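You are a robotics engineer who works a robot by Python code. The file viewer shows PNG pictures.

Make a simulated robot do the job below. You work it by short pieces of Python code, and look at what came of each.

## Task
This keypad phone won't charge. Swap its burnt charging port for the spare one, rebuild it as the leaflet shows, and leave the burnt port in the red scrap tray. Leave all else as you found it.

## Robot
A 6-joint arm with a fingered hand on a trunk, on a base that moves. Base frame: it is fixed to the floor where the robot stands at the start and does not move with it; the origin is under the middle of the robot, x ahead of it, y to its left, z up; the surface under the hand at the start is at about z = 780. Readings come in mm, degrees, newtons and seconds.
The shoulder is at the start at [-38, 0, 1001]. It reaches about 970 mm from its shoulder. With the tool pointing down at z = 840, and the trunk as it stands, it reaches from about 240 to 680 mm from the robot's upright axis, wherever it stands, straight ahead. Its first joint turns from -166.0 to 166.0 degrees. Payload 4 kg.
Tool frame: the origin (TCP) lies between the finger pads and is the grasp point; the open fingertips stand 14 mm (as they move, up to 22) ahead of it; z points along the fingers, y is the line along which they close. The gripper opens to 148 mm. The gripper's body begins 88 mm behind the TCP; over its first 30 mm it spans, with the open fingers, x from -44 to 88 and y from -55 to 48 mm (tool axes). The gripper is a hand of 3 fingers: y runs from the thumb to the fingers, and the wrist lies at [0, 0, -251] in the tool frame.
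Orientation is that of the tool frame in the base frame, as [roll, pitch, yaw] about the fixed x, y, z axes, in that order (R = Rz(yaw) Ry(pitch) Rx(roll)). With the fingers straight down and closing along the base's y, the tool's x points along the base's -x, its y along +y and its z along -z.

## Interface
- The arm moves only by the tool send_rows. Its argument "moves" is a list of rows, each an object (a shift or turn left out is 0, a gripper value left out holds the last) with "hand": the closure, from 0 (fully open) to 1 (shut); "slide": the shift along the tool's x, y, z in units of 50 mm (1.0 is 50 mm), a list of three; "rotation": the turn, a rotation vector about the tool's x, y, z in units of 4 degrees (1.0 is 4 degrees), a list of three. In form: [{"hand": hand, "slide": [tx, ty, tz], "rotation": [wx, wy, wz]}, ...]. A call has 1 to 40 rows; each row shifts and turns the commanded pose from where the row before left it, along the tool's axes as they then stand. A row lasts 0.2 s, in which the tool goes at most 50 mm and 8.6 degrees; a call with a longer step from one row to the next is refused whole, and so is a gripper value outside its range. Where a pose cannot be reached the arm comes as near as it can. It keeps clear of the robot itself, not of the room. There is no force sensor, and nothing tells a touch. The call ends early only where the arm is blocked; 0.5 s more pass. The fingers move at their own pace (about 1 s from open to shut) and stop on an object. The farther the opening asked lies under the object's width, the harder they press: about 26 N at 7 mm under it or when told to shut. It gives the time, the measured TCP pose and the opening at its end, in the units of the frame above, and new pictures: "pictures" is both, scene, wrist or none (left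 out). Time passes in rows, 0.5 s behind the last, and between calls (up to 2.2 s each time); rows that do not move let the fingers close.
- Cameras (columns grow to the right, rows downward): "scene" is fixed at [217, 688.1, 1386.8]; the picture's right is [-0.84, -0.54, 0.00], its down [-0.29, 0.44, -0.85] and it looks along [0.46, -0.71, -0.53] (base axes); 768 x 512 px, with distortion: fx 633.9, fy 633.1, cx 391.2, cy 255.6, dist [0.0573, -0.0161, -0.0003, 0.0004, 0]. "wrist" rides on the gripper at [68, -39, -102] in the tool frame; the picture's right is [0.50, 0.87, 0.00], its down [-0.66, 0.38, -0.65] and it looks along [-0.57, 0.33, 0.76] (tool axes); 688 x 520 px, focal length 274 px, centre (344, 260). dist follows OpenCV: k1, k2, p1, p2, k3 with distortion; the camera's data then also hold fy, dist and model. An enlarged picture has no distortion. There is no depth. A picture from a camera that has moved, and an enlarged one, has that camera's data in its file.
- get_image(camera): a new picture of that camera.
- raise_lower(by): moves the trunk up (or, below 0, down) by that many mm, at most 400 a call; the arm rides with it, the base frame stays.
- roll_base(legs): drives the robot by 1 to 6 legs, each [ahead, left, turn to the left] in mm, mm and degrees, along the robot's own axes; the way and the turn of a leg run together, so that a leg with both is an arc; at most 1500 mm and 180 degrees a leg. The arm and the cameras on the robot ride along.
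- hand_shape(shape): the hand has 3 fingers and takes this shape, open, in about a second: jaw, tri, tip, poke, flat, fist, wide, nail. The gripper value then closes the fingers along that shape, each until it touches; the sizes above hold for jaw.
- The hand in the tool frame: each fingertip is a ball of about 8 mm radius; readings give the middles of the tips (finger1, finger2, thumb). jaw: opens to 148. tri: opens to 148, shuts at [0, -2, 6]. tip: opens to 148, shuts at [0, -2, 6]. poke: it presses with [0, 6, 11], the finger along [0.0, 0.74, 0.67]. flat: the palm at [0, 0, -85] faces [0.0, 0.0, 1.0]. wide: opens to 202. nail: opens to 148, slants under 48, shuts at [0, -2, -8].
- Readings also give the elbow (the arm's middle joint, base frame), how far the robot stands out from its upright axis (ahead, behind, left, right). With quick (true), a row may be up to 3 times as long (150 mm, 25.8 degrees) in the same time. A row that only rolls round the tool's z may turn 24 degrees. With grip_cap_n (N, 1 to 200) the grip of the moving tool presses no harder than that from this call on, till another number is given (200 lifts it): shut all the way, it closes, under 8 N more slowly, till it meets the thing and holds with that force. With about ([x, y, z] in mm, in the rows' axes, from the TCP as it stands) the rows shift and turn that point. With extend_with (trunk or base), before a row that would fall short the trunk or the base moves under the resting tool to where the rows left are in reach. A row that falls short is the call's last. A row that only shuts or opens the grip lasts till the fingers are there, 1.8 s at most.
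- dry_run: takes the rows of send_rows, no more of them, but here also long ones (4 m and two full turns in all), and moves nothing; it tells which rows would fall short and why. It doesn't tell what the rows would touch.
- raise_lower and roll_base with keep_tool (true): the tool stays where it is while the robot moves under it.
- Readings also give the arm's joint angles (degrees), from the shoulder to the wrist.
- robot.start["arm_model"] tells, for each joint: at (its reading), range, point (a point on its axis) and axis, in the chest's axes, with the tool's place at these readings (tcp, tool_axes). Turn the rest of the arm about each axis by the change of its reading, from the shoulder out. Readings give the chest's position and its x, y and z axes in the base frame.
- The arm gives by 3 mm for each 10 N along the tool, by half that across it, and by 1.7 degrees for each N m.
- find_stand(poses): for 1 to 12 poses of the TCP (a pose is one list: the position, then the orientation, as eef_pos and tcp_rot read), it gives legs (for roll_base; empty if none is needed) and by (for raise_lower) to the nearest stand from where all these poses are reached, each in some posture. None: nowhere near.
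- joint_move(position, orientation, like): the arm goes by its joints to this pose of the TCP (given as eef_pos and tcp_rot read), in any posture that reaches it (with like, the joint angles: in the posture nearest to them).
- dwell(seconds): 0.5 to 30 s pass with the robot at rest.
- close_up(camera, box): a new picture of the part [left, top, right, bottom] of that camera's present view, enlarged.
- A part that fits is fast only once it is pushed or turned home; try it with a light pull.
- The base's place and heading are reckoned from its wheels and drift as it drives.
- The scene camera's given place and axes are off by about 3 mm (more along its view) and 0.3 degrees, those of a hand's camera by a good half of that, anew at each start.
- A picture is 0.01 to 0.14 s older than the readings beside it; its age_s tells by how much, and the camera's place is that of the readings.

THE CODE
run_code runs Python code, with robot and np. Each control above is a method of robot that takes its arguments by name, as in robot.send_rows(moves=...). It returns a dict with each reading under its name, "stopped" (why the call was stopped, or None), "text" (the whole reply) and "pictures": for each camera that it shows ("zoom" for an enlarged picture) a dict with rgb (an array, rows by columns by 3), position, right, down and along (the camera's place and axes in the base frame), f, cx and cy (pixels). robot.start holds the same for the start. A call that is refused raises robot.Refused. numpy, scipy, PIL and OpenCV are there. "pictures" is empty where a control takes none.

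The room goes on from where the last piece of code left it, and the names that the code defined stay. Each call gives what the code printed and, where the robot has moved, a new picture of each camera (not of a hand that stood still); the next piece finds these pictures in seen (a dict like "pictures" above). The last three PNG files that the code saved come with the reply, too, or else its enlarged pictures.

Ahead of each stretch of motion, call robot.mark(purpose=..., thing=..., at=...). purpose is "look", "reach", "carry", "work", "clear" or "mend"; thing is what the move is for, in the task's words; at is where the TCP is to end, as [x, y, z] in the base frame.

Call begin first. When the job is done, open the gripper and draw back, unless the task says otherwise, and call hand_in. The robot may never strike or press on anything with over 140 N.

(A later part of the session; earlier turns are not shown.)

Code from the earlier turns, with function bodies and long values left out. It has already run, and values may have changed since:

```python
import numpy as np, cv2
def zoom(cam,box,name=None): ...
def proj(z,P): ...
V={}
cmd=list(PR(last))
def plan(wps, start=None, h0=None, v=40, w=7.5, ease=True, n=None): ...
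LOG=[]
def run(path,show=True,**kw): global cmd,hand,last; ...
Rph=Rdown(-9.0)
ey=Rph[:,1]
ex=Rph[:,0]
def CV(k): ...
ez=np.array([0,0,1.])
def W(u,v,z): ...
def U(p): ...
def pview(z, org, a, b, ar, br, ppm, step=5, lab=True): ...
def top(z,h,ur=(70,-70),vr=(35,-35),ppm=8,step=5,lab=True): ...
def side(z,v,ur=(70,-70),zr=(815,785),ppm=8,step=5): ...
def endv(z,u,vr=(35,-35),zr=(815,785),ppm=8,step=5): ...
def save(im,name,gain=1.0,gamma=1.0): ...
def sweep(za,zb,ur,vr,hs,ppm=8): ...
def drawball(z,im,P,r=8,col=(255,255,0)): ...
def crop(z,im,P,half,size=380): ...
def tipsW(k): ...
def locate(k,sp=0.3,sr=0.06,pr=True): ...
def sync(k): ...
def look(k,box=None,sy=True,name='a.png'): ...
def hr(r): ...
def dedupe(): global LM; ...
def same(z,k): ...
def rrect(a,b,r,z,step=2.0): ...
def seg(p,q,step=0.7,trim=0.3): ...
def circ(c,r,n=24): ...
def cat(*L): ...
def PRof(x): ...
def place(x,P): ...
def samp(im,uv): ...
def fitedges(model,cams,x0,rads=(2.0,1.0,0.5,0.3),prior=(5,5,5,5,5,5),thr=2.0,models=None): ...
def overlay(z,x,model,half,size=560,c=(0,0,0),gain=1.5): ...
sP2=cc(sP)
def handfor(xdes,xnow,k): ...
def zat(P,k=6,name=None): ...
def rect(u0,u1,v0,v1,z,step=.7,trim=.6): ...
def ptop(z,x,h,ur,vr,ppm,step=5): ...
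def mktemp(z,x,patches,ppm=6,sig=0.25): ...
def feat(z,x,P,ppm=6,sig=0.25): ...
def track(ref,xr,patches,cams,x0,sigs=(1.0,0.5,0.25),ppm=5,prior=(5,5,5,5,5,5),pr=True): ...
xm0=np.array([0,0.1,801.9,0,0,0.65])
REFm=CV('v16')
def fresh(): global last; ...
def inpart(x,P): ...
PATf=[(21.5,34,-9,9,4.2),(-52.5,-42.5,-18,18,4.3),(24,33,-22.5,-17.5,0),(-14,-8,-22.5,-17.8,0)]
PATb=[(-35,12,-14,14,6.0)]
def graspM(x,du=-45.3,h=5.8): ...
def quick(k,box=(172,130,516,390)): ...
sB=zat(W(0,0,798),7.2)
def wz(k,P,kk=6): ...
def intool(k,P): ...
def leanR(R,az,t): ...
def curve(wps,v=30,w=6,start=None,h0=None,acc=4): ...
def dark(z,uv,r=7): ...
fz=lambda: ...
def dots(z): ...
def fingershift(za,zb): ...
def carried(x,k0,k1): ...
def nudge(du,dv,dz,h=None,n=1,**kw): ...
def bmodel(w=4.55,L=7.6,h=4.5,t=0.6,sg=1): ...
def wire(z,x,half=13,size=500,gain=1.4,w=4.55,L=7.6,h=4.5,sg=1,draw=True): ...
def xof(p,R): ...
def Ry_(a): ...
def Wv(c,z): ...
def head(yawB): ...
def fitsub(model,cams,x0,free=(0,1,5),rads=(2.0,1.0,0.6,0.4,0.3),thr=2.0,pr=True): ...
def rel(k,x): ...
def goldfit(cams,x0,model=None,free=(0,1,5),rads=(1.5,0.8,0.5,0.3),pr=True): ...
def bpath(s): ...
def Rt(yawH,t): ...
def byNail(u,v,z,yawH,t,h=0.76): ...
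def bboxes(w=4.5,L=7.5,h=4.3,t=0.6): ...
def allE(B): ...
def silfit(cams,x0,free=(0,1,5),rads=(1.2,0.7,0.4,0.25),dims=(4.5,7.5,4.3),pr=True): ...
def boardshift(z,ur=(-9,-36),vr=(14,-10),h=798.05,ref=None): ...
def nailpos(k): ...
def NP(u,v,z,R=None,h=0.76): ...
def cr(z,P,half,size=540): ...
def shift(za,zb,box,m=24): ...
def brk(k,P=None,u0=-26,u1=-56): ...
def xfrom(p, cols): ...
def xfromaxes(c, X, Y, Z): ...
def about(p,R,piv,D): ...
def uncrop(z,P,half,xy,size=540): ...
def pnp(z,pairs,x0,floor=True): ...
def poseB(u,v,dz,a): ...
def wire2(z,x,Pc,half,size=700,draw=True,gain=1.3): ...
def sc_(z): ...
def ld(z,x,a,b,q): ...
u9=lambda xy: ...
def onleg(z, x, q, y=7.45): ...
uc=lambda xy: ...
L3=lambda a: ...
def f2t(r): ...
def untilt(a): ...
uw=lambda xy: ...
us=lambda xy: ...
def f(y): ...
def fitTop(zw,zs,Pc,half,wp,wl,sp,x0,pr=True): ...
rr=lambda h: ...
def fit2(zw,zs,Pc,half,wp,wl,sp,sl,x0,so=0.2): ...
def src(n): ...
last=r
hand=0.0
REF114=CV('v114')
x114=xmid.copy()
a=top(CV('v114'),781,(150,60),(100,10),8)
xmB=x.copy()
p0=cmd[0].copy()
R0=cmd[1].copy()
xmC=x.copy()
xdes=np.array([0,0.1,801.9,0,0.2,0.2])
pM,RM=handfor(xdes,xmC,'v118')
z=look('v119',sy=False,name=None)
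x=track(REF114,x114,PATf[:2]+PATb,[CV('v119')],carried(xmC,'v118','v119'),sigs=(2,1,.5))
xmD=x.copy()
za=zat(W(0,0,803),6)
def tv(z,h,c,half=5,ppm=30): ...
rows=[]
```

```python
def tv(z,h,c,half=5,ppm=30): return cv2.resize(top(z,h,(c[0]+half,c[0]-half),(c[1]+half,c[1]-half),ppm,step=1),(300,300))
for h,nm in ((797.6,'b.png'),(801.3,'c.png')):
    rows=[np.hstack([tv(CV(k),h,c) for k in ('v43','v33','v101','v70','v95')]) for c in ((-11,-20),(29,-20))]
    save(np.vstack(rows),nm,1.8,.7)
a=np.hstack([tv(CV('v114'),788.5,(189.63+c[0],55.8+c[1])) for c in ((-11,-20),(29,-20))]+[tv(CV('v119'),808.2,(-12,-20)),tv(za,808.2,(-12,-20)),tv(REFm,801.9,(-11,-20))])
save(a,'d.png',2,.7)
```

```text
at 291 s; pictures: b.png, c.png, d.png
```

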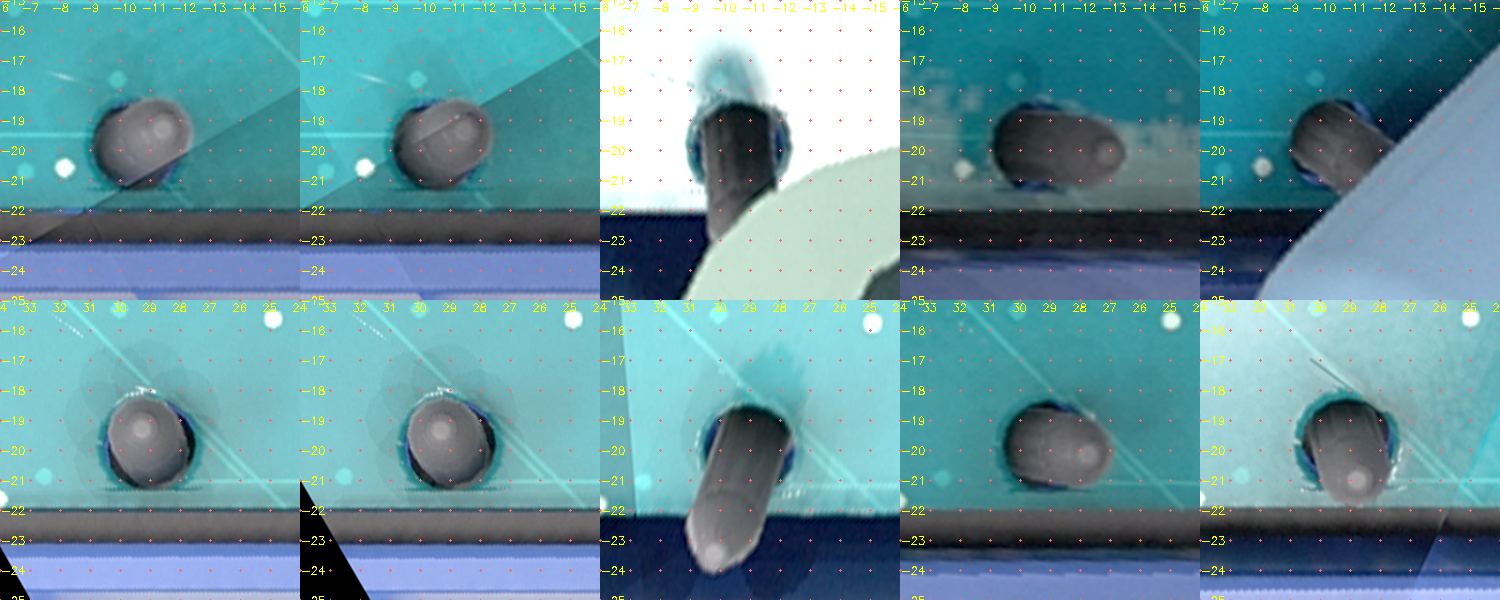

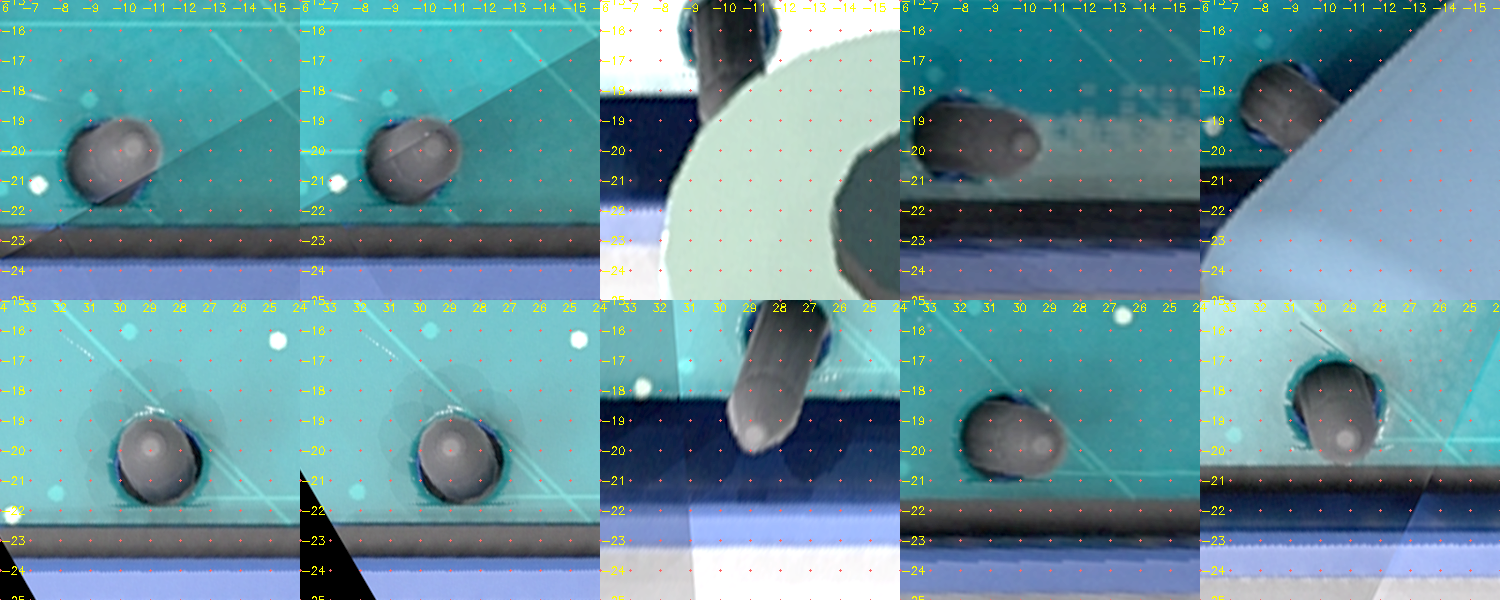

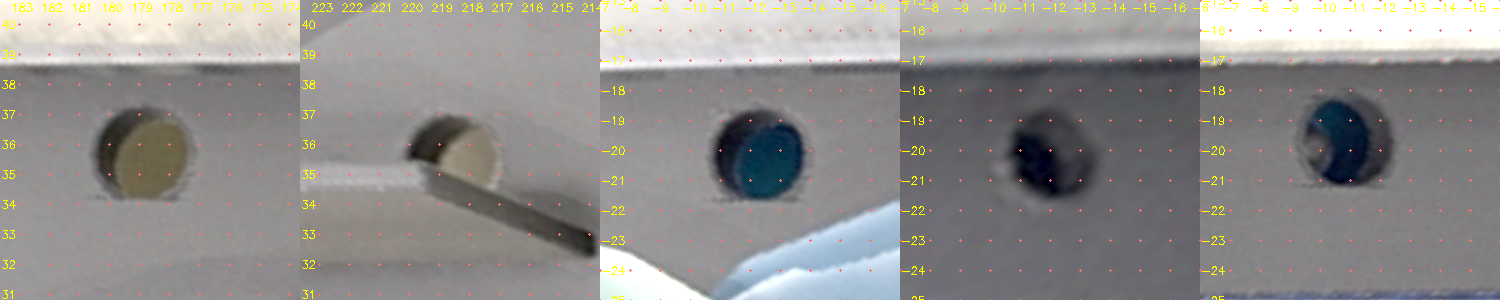

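```python
sync('v119')
xdes=np.array([0.1,0.3,803.6,0,0.1,-0.15]);pM,RM=handfor(xdes,xmD,'v119');print(U(pM))
run(curve([(pM+2*ez,RM,1.0),(pM,RM,1.0)],v=1.3,w=0.7,acc=2))
z=look('v120',sy=False,name=None)
x=track(REF114,x114,PATf[:2]+PATb,[CV('v120')],carried(xmD,'v119','v120'),sigs=(2,1,.5));xmE=x.copy()
print(inpart(x,np.array(tipsW('v120'))), inpart(x,z['tp']))
za=zat(W(0,0,803),6);save(za['rgb'],'c.png',1.4,.8)
x2=track(REFm,xm0,PATf[:2]+PATb,[CV('v120'),za],x,sigs=(1,.5))
print('holes',U(place(x,[(-10.78,-20.05,0),(28.87,-20.16,0)])))
save(np.hstack([tv(CV('v120'),x[2],(-11,-20)),tv(za,x[2],(-11,-20))]),'b.png',2,.7)
```

```text
[-47.57   0.79 815.77]
t 292.5 stop None cmd [505.34 -19.13 815.77] meas-cmd [0.26 1.03 0.43] rot [ 0.09 -0.44 -0.26] hand 1.0 w 33.3 [[28.9, 16.6, 6.2], [-28.9, 15.0, 5.6], [-0.3, -14.3, 5.1]] chest [142.2, 120.4, 1007.6]
v120 blobs 151 matched 141 screws [0]
v120 d [-0.24  0.8  -0.24 -0.04 -0.02  0.06] rms 0.18 TCP uvz [-47.27   0.26 815.89] rot vs phone (tool axes) [ -0.48   0.38 -88.55]
   true-cmd uvz [ 0.3  -0.53  0.12] [-0.13 -0.37  0.07]
track [  0.76   0.71 802.97  -0.06  -0.38  -1.23] med 0.051 rms 0.2
[[-31.3  -28.24   6.68]
 [-33.13  29.56   7.25]
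 [-62.33   0.84   7.28]] [[-48.11   0.6   12.61]]
track [  0.89   0.51 803.25  -0.13  -0.5   -1.32] med 0.083 rms 0.27
holes [[ -9.59 -19.56 803.02]
 [ 30.05 -18.82 802.75]]
at 293 s; pictures: scene, wrist, c.png, b.png
```

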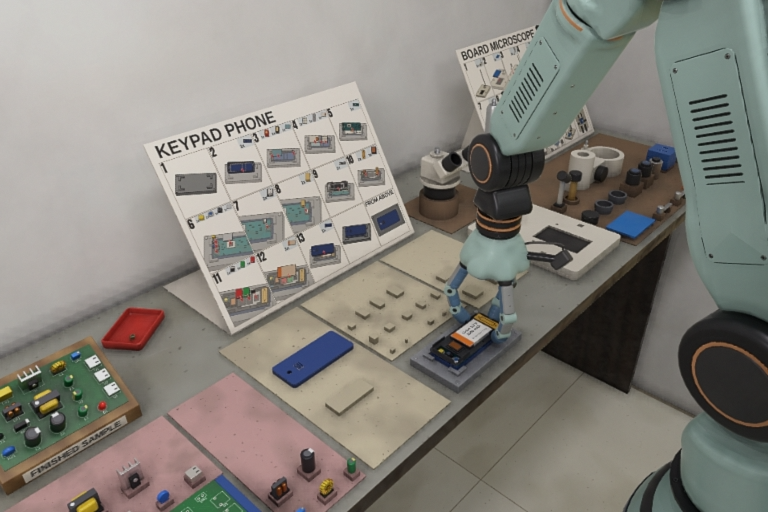

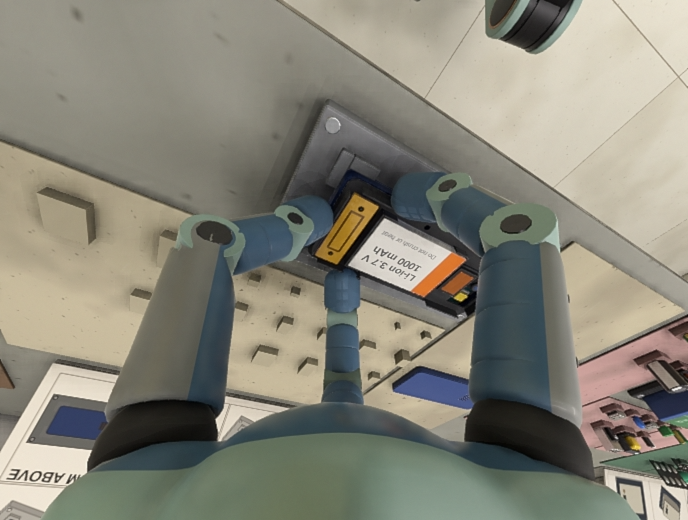

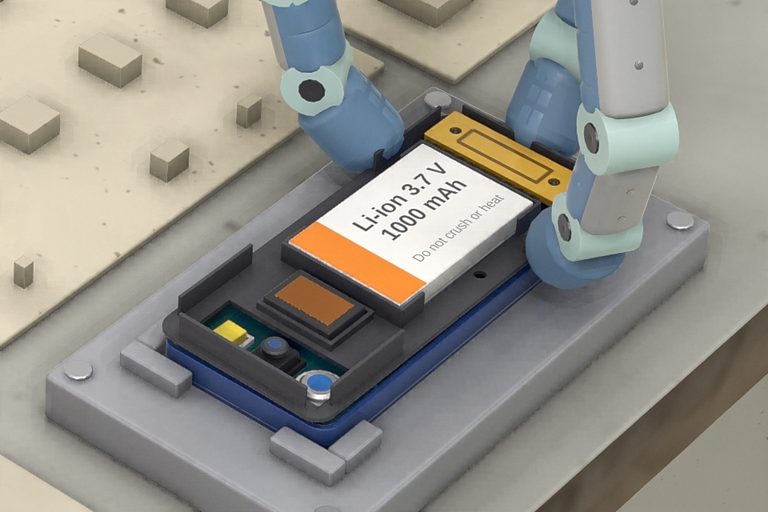

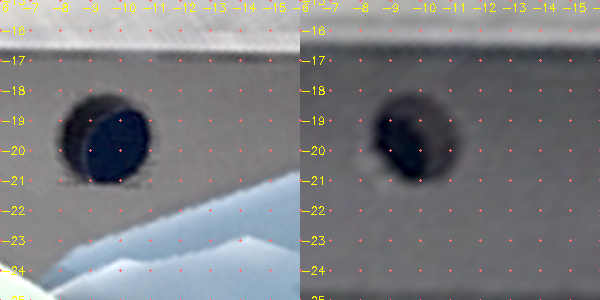

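```python
sync('v120');xmE=(xmE+x2)/2
xdes=np.array([0.05,0.3,802.9,0,0.0,-0.15]);pM,RM=handfor(xdes,xmE,'v120');print(U(pM),U(cmd[0]))
run(plan([(pM,RM,1.0)],n=3,ease=False)+[(pM-0.5*ez,RM,1.0),(pM-1.0*ez,RM,1.0)])
z=look('v121',sy=False,name=None)
x=track(REF114,x114,PATf[:2]+PATb,[CV('v121')],carried(xmE,'v120','v121'),sigs=(2,1,.5));xmF=x.copy()
print(inpart(x,np.array(tipsW('v121'))), inpart(x,z['tp']))
za=zat(W(0,0,803),6);save(za['rgb'],'c.png',1.4,.8)
x2=track(REFm,xm0,PATf[:2]+PATb,[CV('v121'),za],x,sigs=(1,.5))
print('holes',U(place(x,[(-10.78,-20.05,0),(28.87,-20.16,0)])))
save(np.hstack([tv(CV('v121'),x[2],(-11,-20)),tv(za,x[2],(-11,-20))]),'b.png',2,.7)
```

```text
[-48.14   0.92 815.32] [-47.27   0.26 815.89]
t 293.7 stop None cmd [505.37 -19.71 814.32] meas-cmd [-0.47  0.51  0.08] rot [-0.06  0.17 -0.31] hand 1.0 w 33.4 [[28.9, 16.6, 6.2], [-28.9, 15.0, 5.6], [-0.3, -14.3, 5.1]] chest [142.2, 120.4, 1007.6]
v121 blobs 154 matched 141 screws [0]
v121 d [-0.36  0.63 -0.32  0.04  0.05  0.08] rms 0.13 TCP uvz [-48.08   0.8  813.97] rot vs phone (tool axes) [ -0.45   0.9  -89.41]
   true-cmd uvz [ 0.05 -0.12 -0.35] [0.13 0.25 0.27]
track [ -0.04   0.39 801.91   0.37   0.49  -0.2 ] med 0.051 rms 0.2
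[[-31.1  -28.27   6.34]
 [-33.09  29.51   7.01]
 [-62.2    0.72   7.28]] [[-47.94   0.51  12.47]]
track [  0.12   0.2  802.13   0.36   0.35  -0.26] med 0.086 rms 0.27
holes [[-10.75 -19.7  801.95]
 [ 28.9  -19.67 802.29]]
at 294 s; pictures: scene, wrist, c.png, b.png
```

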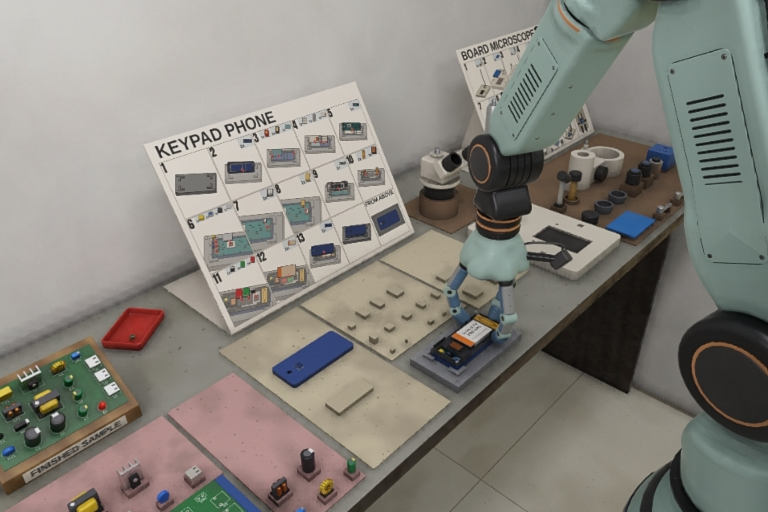

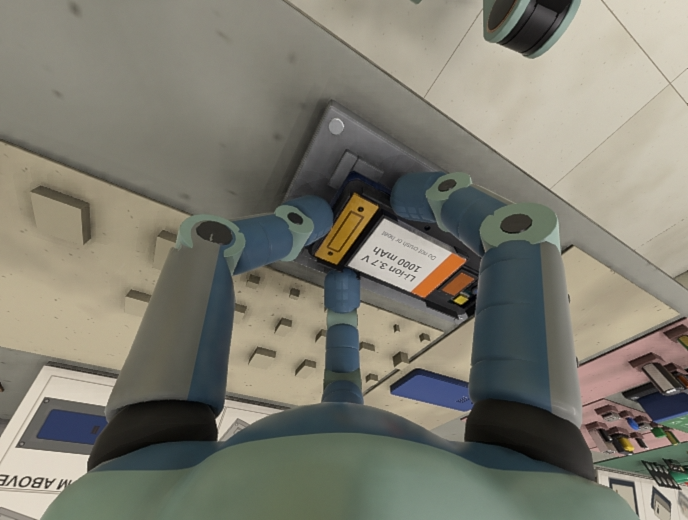

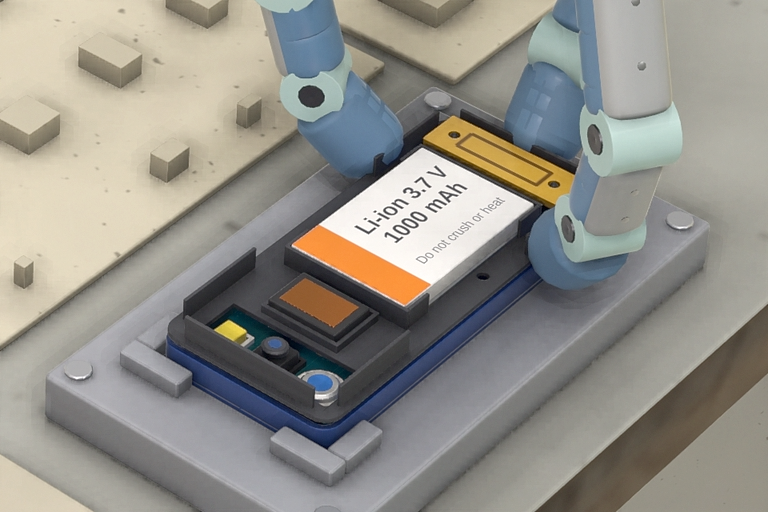

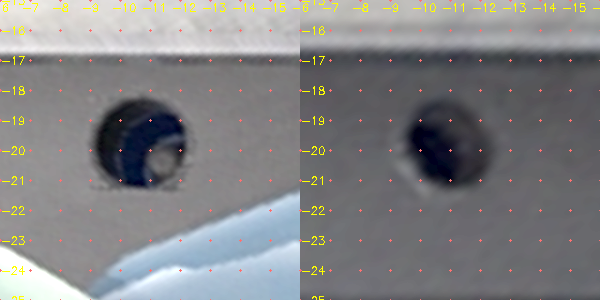

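```python
print(last['text']);print(len(LOG),U(cmd[0]),hand,[k for k in V][-3:])
zl=zoom('scene',[215,150,415,325]);save(zl['rgb'],'b.png',1.1,1.0)
zl2=zoom('scene',[310,155,400,215]);save(zl2['rgb'],'c.png',1.1,1.0)
zl3=zoom('scene',[215,255,320,325]);save(zl3['rgb'],'d.png',1.1,1.0)
```

```text
clock: 293.7
eef_pos: [504.9, -19.2, 814.4]
tcp_rot: [179.1, -0.2, 169.8]
grip_width: 33.4
shape: jaw
fingertips: [[28.9, 16.6, 6.2], [-28.9, 15.0, 5.6], [-0.3, -14.3, 5.1]]
joint angles: [24.9, 8.3, 0.0, 130.9, 10.6, 31.5, -113.2]
elbow: [326.8, 82.5, 1342.2]
joints allow a turn about the tool's z of: [280.0, -60.0]
trunk travel left (down, up): [-150.0, 167.0]
robot x, y, heading: [208.8, 121.2, 0.4]
stands out: [365.0, 316.0, 334.0, 260.0]
chest position: [142.2, 120.4, 1007.6]
chest axes: [[0.9806, 0.0035, -0.1961], [-0.0036, 1.0, 0.0], [0.1961, 0.0007, 0.9806]]
127 [-48.14   0.92 814.32] 1.0 ['v119', 'v120', 'v121']
at 294 s; pictures: b.png, c.png, d.png
```

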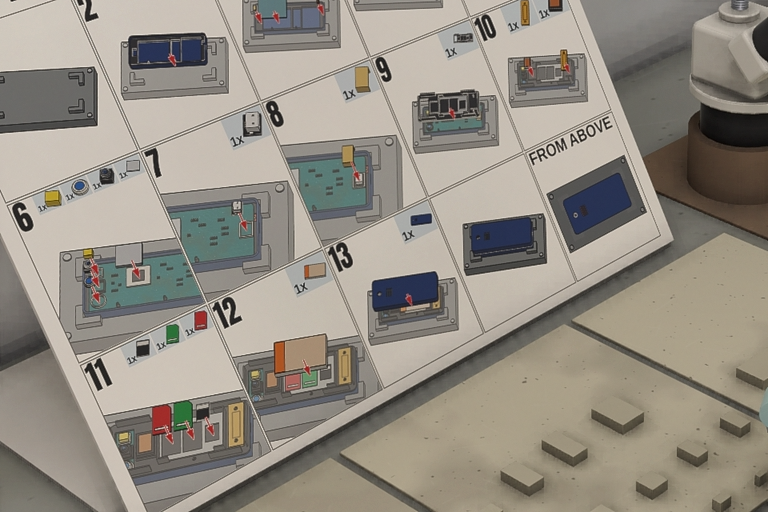

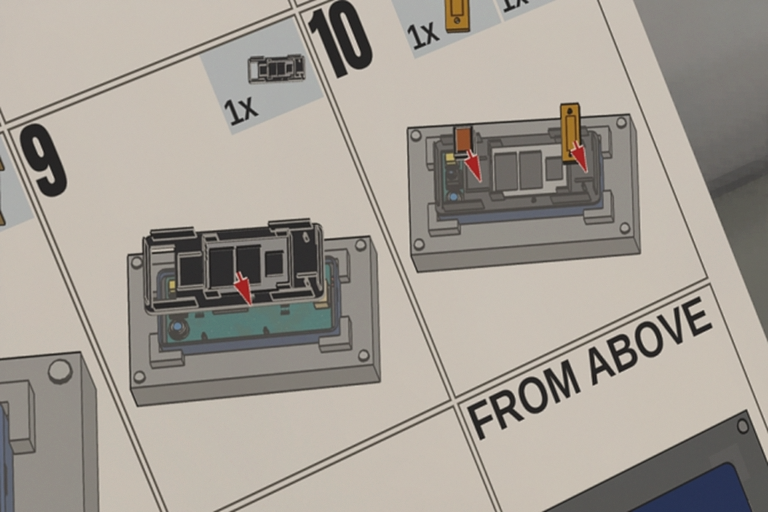

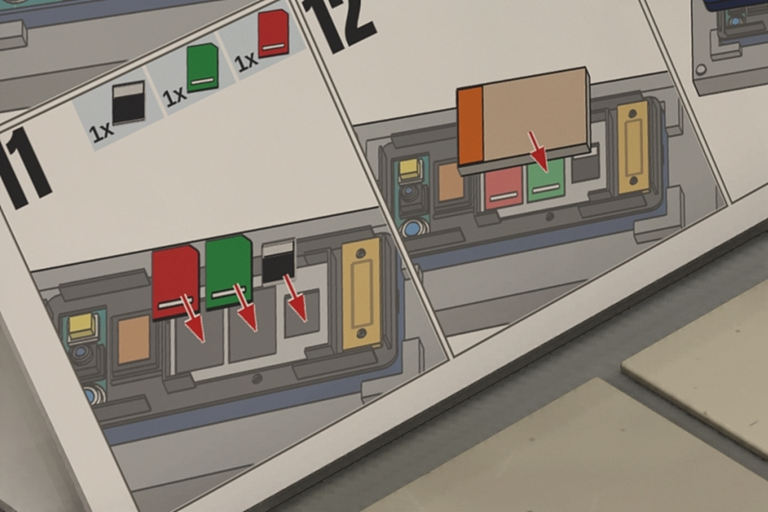

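```python
sync('v121');p0=cmd[0].copy();R0=cmd[1].copy()
robot.mark(purpose='clear',thing='midframe',at=list(p0+20*ez))
path=[(p0-0.2*ez,R0,hr(41)),(p0-0.2*ez,R0,hr(41))]
path+=curve([(p0+10*ez,R0,hr(41),5),(p0+21*ez+3*ex,Ry_(86),hr(41),7),(W(-10,-1,839),Ry_(45),0.8,10),(W(24,-2,836),Ry_(5),1.0,10),(W(28.5,-2,832),Rph,1.0,4)],w=7.5,start=(p0-0.2*ez,R0),h0=hr(41),acc=2)
print(len(path))
run(path,grip_cap_n=30)
z=look('v122',sy=False)
za=zat(W(0,0,803),6);save(za['rgb'],'c.png',1.4,.8)
x2=track(REFm,xm0,PATf[:2]+PATb,[CV('v122'),za],xmF,sigs=(1,.5))
print([U(t) for t in tipsW('v122')])
```

```text
20
t 299.2 stop None cmd [515.22  56.35 832.  ] meas-cmd [-0.12 -0.85  1.4 ] rot [ 0.12  0.08 -0.03] hand 1.0 w 0.0 [[6.2, 3.3, 5.0], [-4.1, 2.1, 6.4], [0.6, -5.2, 4.7]] chest [142.1, 120.4, 1007.6]
v122 blobs 141 matched 133 screws [1, 2]
v122 d [-0.04 -0.85  0.   -0.   -0.01  0.06] rms 0.14 TCP uvz [ 27.71  -2.34 832.68] rot vs phone (tool axes) [ 0.11  0.11 -0.07]
   true-cmd uvz [-0.79 -0.34  0.68] [ 0.11  0.11 -0.07]
track [ -0.43   0.24 801.45   0.07  -0.2   -0.21] med 0.416 rms 1.07
[array([ 33.93,   0.94, 827.69]), array([ 23.63,  -0.25, 826.27]), array([ 28.32,  -7.55, 827.99])]
at 299 s; pictures: scene, wrist, a.png, c.png
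```

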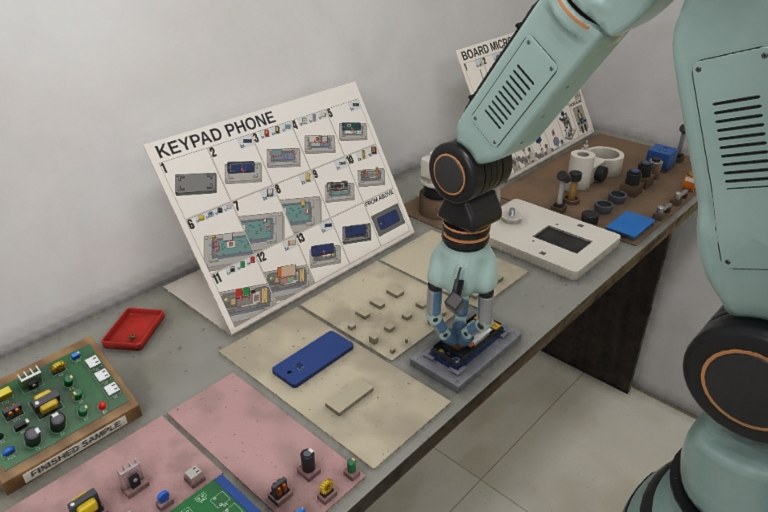

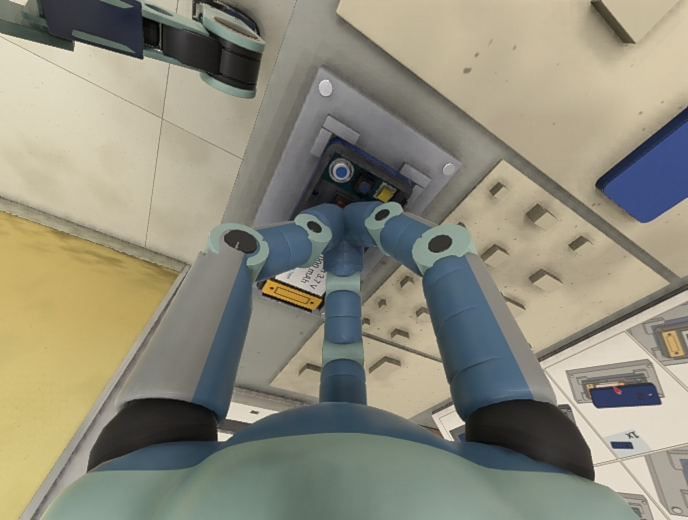

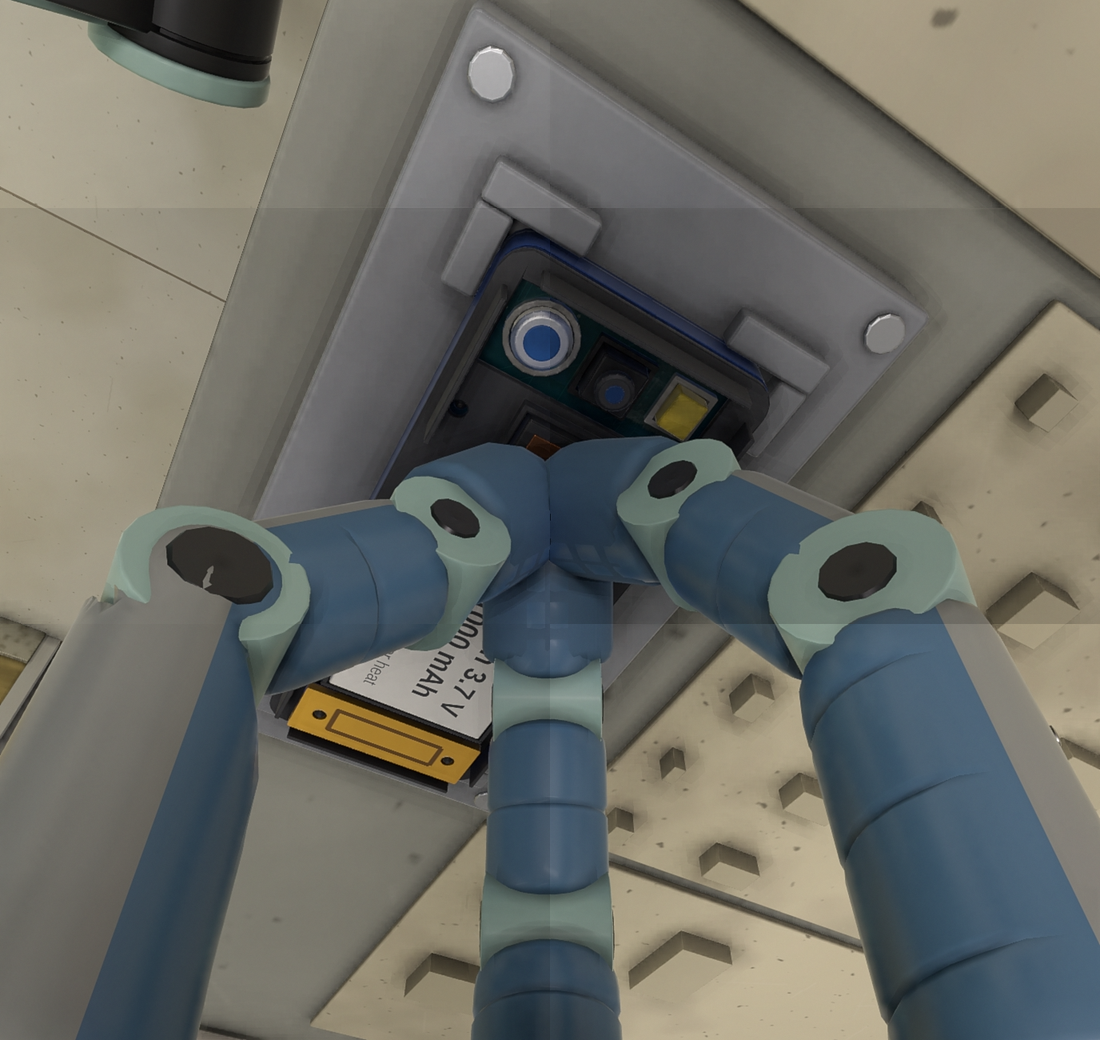

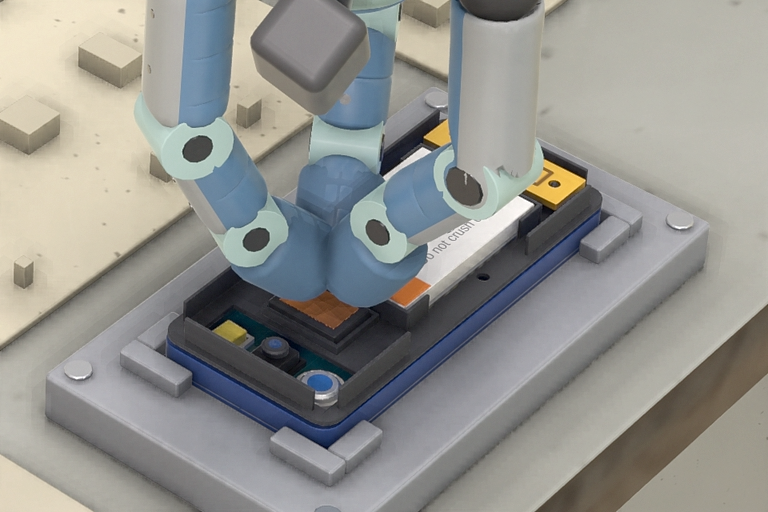

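```python
sF0=za
def bx(z,P,hw=16,hh=12):
    u,v=proj(z,P)[0];return (int(u-hw),int(v-hh),int(u+hw),int(v+hh))
def drop(za,zb):
    s=za['f']/((W(0,0,801)-za['position'])@za['along']);k=(proj(za,W(0,0,800))-proj(za,W(0,0,801)))[0,1]
    out={}
    for nm,P,hw,hh in (('hole',W(-10.6,-19.8,802),10,8),('ant',W(-47,-15,806),18,12),('+u near',W(54,-18,806),14,10),('+u far',W(54,20,806),14,12),('holder',W(62,-22,795),16,12)):
        a=shift(za,zb,bx(za,P,hw,hh),m=10);out[nm]=(round(a[0]/s,2),round(a[1]/k,2),a[2])
    return out
sync('v122')
robot.mark(purpose='work',thing='midframe',at=list(W(29,-2,821)))
run(curve([(W(29,-2,826),Rph,1.0,2.5),(W(29,-2,822),Rph,1.0,1.2)],acc=2))
z=look('v123',sy=False,name=None)
za=zat(W(0,0,803),6);save(za['rgb'],'c.png',1.4,.8);print(drop(sF0,za))
```

```text
t 300.9 stop None cmd [515.31  56.84 822.  ] meas-cmd [ 1.09 -0.04  1.9 ] rot [ 0.1  -0.02  0.07] hand 1.0 w 0.0 [[6.2, 3.3, 5.0], [-4.1, 2.1, 6.4], [0.6, -5.2, 4.7]] chest [142.1, 120.5, 1007.6]
v123 blobs 137 matched 131 screws [1, 2]
v123 d [0.68 0.56 0.02 0.02 0.01 0.05] rms 0.19 TCP uvz [ 28.72  -1.79 822.56] rot vs phone (tool axes) [ 0.08  0.12 -0.13]
   true-cmd uvz [-0.28  0.21  0.56] [ 0.08  0.12 -0.13]
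{'hole': (np.float64(0.06), np.float64(0.31), 0.93), 'ant': (np.float64(0.0), np.float64(-0.08), 0.96), '+u near': (np.float64(-0.06), np.float64(0.08), 0.96), '+u far': (np.float64(-0.12), np.float64(1.4), 0.96), 'holder': (np.float64(0.0), np.float64(0.0), 1.0)}
at 301 s; pictures: scene, wrist, c.png
```

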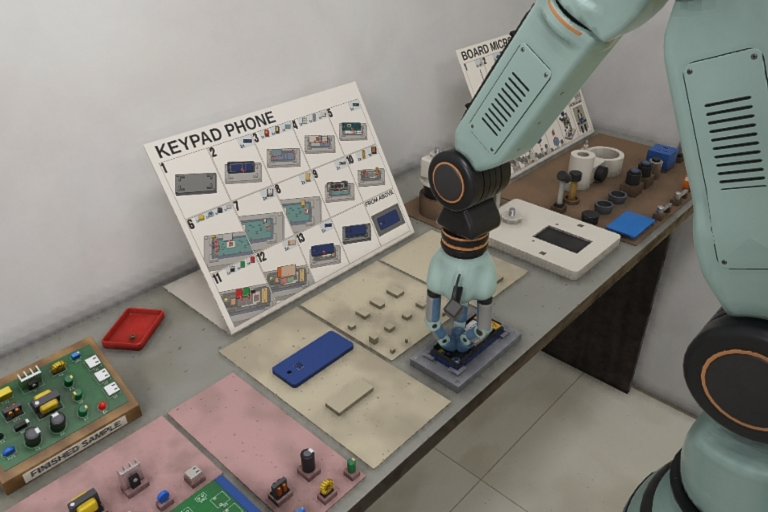

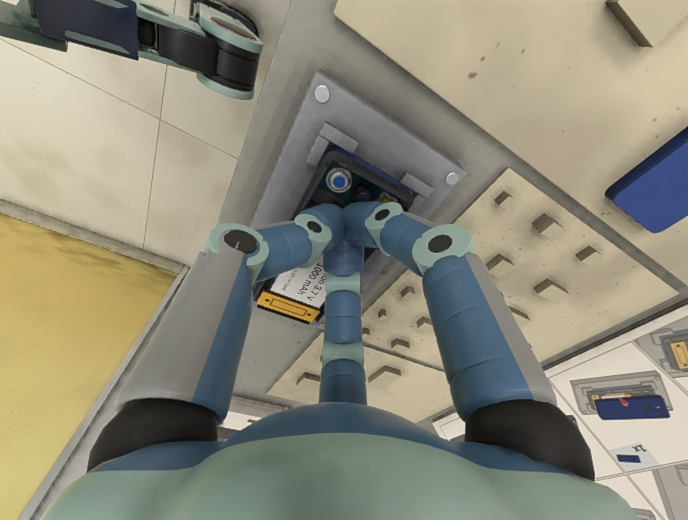

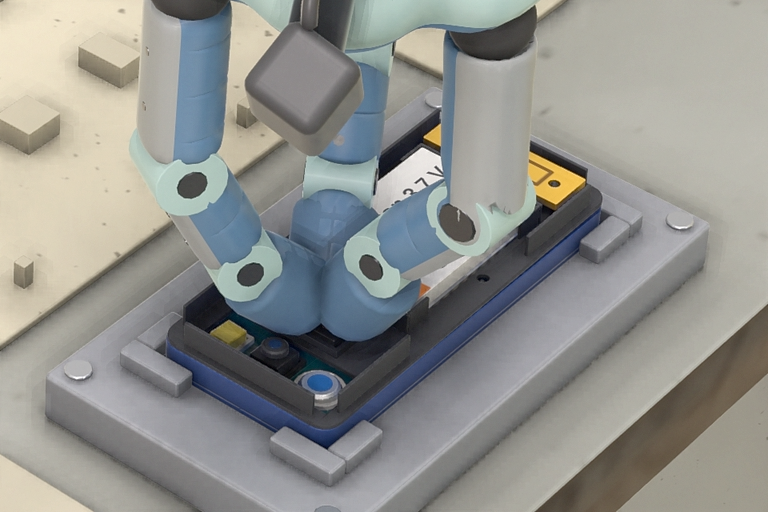

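```python
nudge(0,-0.5,-2.4,n=4)
z=look('v124',sy=False,name=None)
za=zat(W(0,0,803),6);save(za['rgb'],'c.png',1.4,.8);print(drop(sF0,za))
def seam(z): return np.hstack([cv2.resize(cr(z,P,9,450),(450,450)) for P in (W(52,-25,800),W(0,-25,800),W(-45,-25,800))])
save(np.vstack([seam(sF0),seam(za),seam(sP2)]),'b.png',1.8,.7)
```

```text
t 302.0 stop None cmd [514.81  56.92 819.6 ] meas-cmd [ 0.79 -0.72  3.8 ] rot [-0.03 -0.2  -0.03] hand 1.0 w 0.0 [[6.2, 3.3, 5.0], [-4.1, 2.1, 6.4], [0.6, -5.2, 4.7]] chest [141.9, 120.4, 1007.7]
v124 blobs 138 matched 131 screws [1, 2]
v124 d [ 0.86 -1.08 -0.16 -0.    0.01 -0.02] rms 0.2 TCP uvz [ 28.67  -1.64 821.87] rot vs phone (tool axes) [-0.03  0.08 -0.12]
   true-cmd uvz [-0.33  0.86  2.27] [-0.03  0.08 -0.12]
{'hole': (np.float64(-0.18), np.float64(1.01), 0.85), 'ant': (np.float64(-0.24), np.float64(1.01), 0.94), '+u near': (np.float64(-0.18), np.float64(0.08), 0.96), '+u far': (np.float64(-0.24), np.float64(1.32), 0.97), 'holder': (np.float64(0.0), np.float64(0.0), 1.0)}
at 302 s; pictures: scene, wrist, c.png, b.png
```

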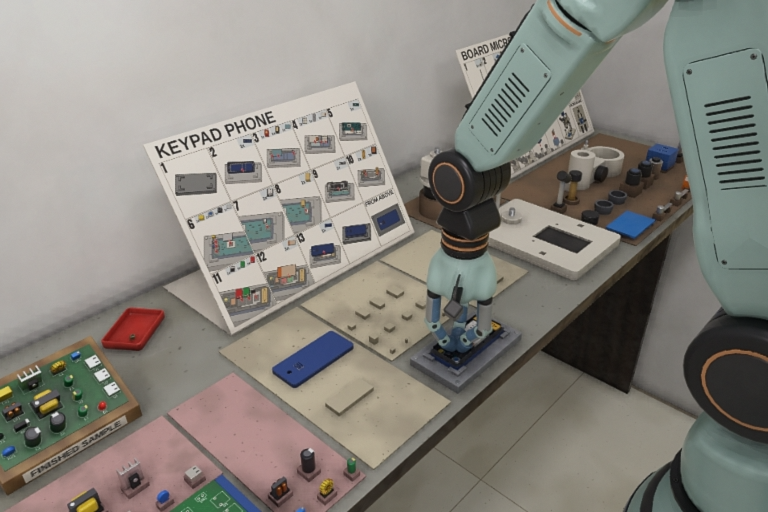

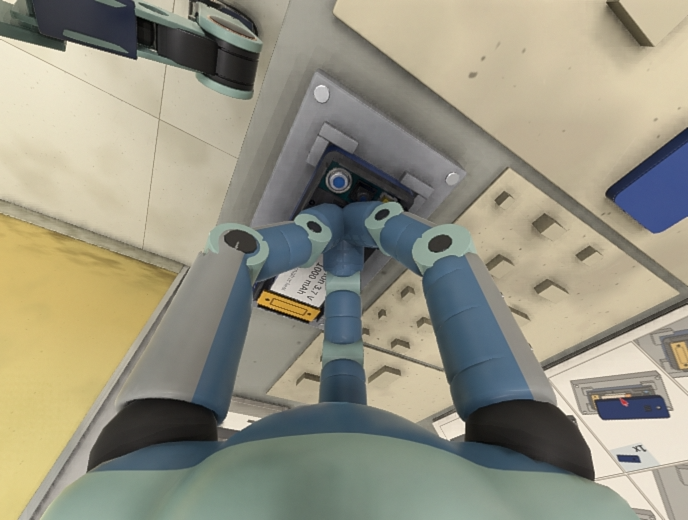

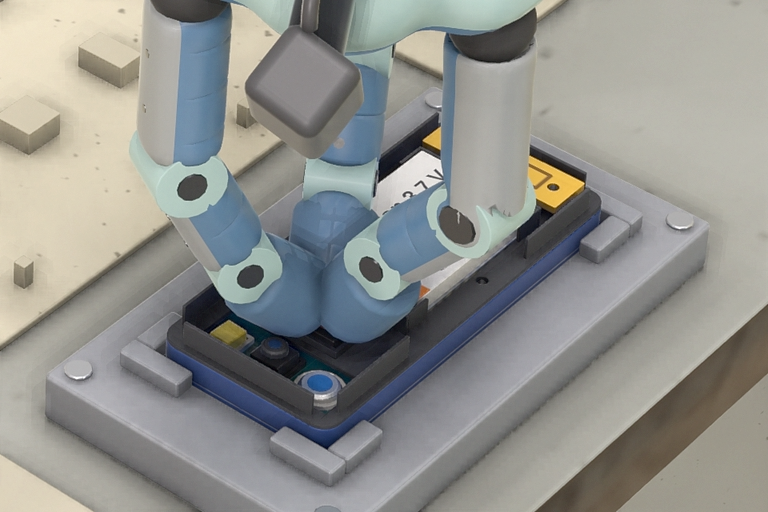

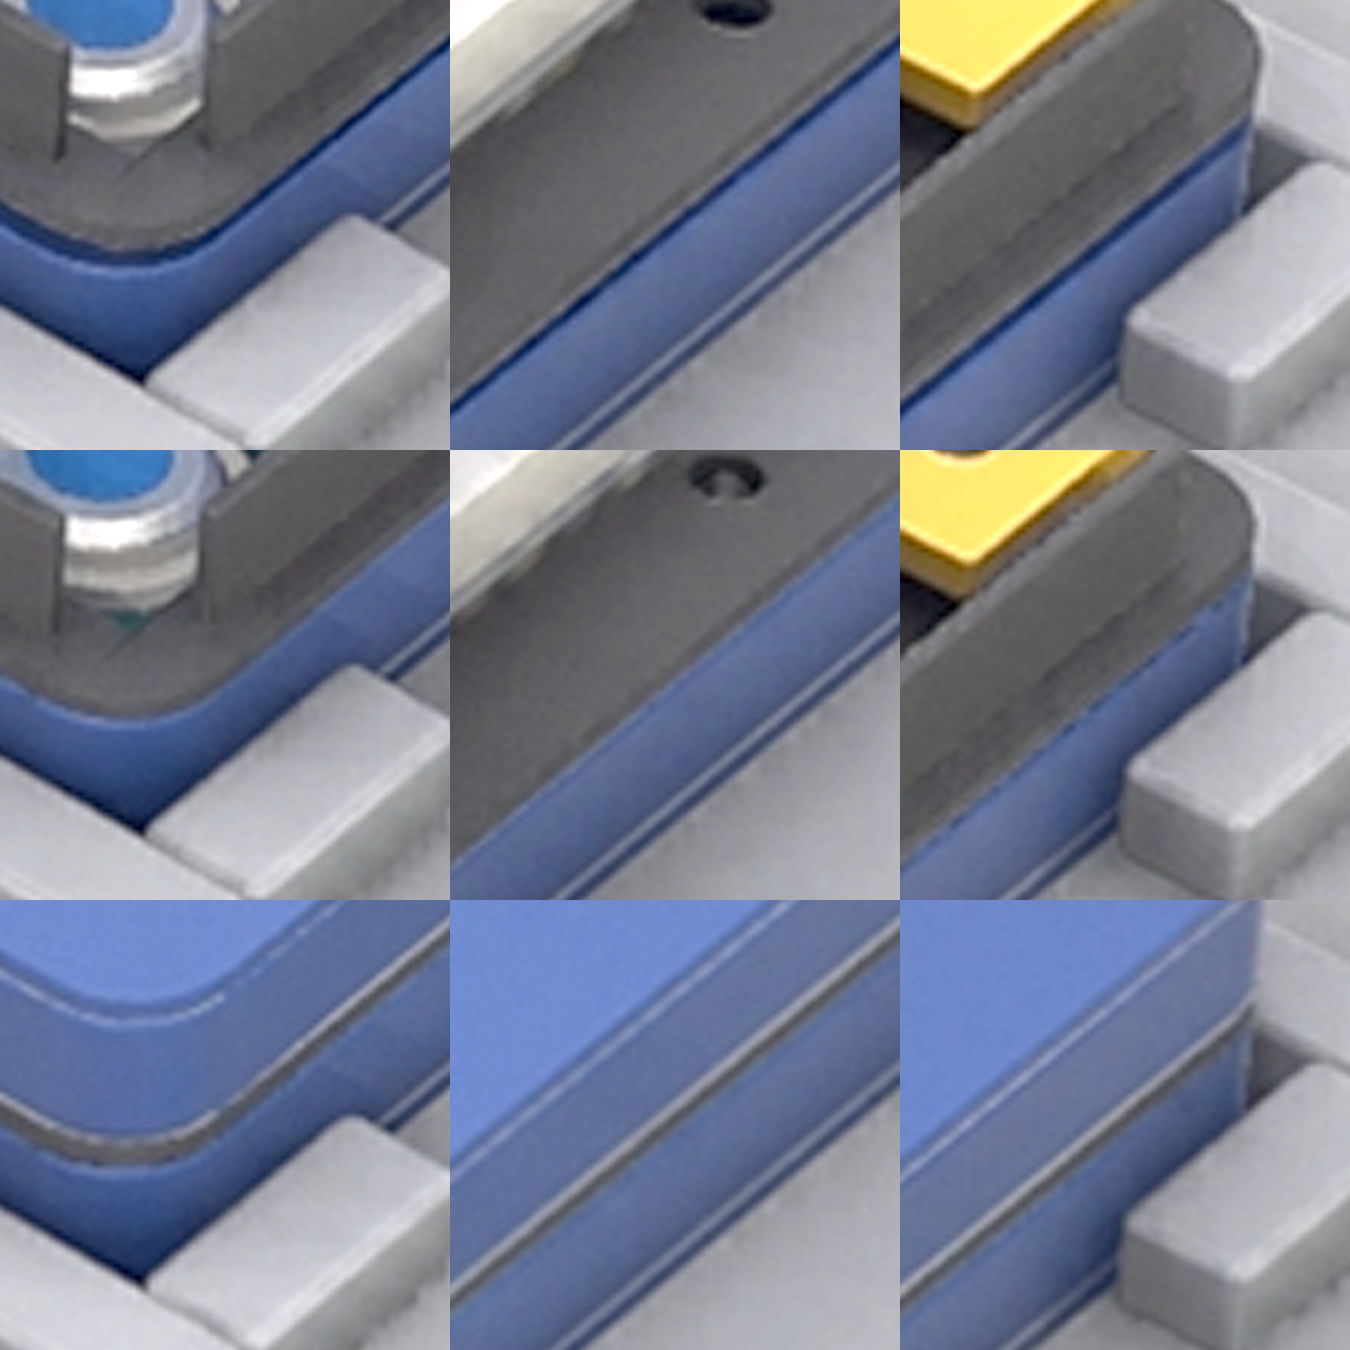

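```python
nudge(0,0,-1.2,n=2)
p0=cmd[0].copy()
robot.mark(purpose='clear',thing='midframe',at=list(W(45,12,840)))
run(curve([(p0+7*ez,Rph,1.0,2.5),(W(31,0,833),Rph,0.9,5),(W(45,14,842),Rph,0.6,7)],acc=2))
z=look('v125',sy=False)
za=zat(W(0,0,803),6);save(za['rgb'],'c.png',1.4,.8);print(drop(sF0,za))
save(np.vstack([seam(za),seam(sP2)]),'b.png',1.8,.7)
x=track(REFm,xm0,PATf[:2]+PATb,[CV('v125'),za],[0,0.2,801.2,0,0,-0.15],sigs=(1,.5))
for p,R,h,r in LOG:
    if r.get('shape')=='nail' and h<0.83: print(round(h,3),r['grip_width'],r['fingertips'])
```

```text
t 302.5 stop None cmd [514.81  56.92 818.4 ] meas-cmd [ 0.69 -0.72  5.1 ] rot [-0.03 -0.2  -0.03] hand 1.0 w 0.0 [[6.2, 3.3, 5.0], [-4.1, 2.1, 6.4], [0.6, -5.2, 4.7]] chest [141.9, 120.4, 1007.6]
t 305.0 stop None cmd [533.74  69.96 842.  ] meas-cmd [ 1.36 -1.36  0.2 ] rot [0.21 0.07 0.07] hand 0.6 w 57.6 [[31.3, 19.6, 5.7], [-32.0, 18.6, 5.6], [0.2, -36.4, 5.4]] chest [142.1, 120.5, 1007.6]
v125 blobs 137 matched 127 screws [0, 1]
v125 d [-0.04 -0.21 -0.02  0.01 -0.04  0.  ] rms 0.15 TCP uvz [ 44.45  14.84 842.29] rot vs phone (tool axes) [ 0.09  0.11 -0.13]
   true-cmd uvz [-0.55  0.84  0.29] [ 0.09  0.11 -0.13]
{'hole': (np.float64(-0.18), np.float64(1.01), 0.84), 'ant': (np.float64(-0.24), np.float64(1.09), 0.99), '+u near': (np.float64(-0.18), np.float64(0.0), 0.88), '+u far': (np.float64(-0.18), np.float64(1.17), 0.97), 'holder': (np.float64(0.0), np.float64(0.0), 0.99)}
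track [  0.07   0.17 800.76   0.06  -0.09  -0.19] med 0.169 rms 0.87
0.76 47.6 [[23.1, 14.2, -7.9], [-24.0, 14.2, -7.7], [0.1, -30.2, -7.1]]
0.825 26.1 [[19.0, 11.0, -7.9], [-18.1, 10.9, -8.2], [-0.2, -21.4, -7.8]]
0.825 26.1 [[19.0, 11.0, -7.9], [-18.1, 10.9, -8.2], [-0.2, -21.4, -7.8]]
0.825 26.1 [[19.0, 11.0, -7.9], [-18.1, 10.9, -8.2], [-0.2, -21.4, -7.8]]
0.825 26.1 [[19.0, 11.0, -7.9], [-18.1, 10.9, -8.2], [-0.2, -21.4, -7.8]]
0.82 25.2 [[17.7, 10.8, -7.8], [-18.0, 9.6, -8.1], [0.5, -20.7, -8.2]]
0.82 26.1 [[18.1, 9.7, -9.2], [-18.4, 10.0, -7.8], [-0.7, -20.6, -8.5]]
0.82 26.1 [[18.1, 9.7, -9.2], [-18.4, 10.0, -7.8], [-0.7, -20.6, -8.5]]
0.8 29.0 [[19.5, 10.5, -7.7], [-20.4, 10.9, -8.5], [0.6, -23.3, -7.7]]
0.76 34.3 [[22.3, 12.1, -8.5], [-22.3, 13.1, -8.2], [0.3, -26.6, -7.4]]
0.76 34.3 [[22.3, 12.1, -8.5], [-22.3, 13.1, -8.2], [0.3, -26.6, -7.4]]
0.76 34.3 [[22.3, 12.1, -8.5], [-22.3, 13.1, -8.2], [0.3, -26.6, -7.4]]
0.76 34.3 [[22.3, 12.1, -8.5], [-22.3, 13.1, -8.2], [0.3, -26.6, -7.4]]
0.76 34.3 [[22.3, 12.1, -8.5], [-22.3, 13.1, -8.2], [0.3, -26.6, -7.4]]
0.76 34.8 [[22.3, 12.1, -8.5], [-22.3, 13.1, -8.2], [0.3, -26.6, -7.4]]
0.76 35.0 [[22.3, 12.1, -8.5], [-22.3, 13.1, -8.2], [-0.3, -25.3, -7.7]]
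0.76 35.0 [[22.3, 12.1, -8.5], [-22.3, 13.1, -8.2], [0.2, -26.4, -7.2]]
0.76 35.3 [[22.3, 12.1, -8.5], [-22.3, 13.1, -8.2], [-0.4, -27.0, -8.2]]
0.76 34.7 [[22.3, 12.1, -8.5], [-22.3, 13.1, -8.2], [-0.1, -26.1, -6.8]]
0.76 35.1 [[22.3, 12.1, -8.5], [-22.3, 13.1, -8.2], [-0.5, -25.5, -7.8]]
0.82 23.1 [[17.8, 10.8, -8.0], [-18.1, 10.1, -7.8], [0.7, -20.9, -8.0]]
0.0 147.8 [[71.5, 41.2, 6.8], [-70.5, 41.5, 6.1], [-0.1, -82.8, 6.0]]
at 305 s; pictures: scene, wrist, a.png, c.png, b.png
```

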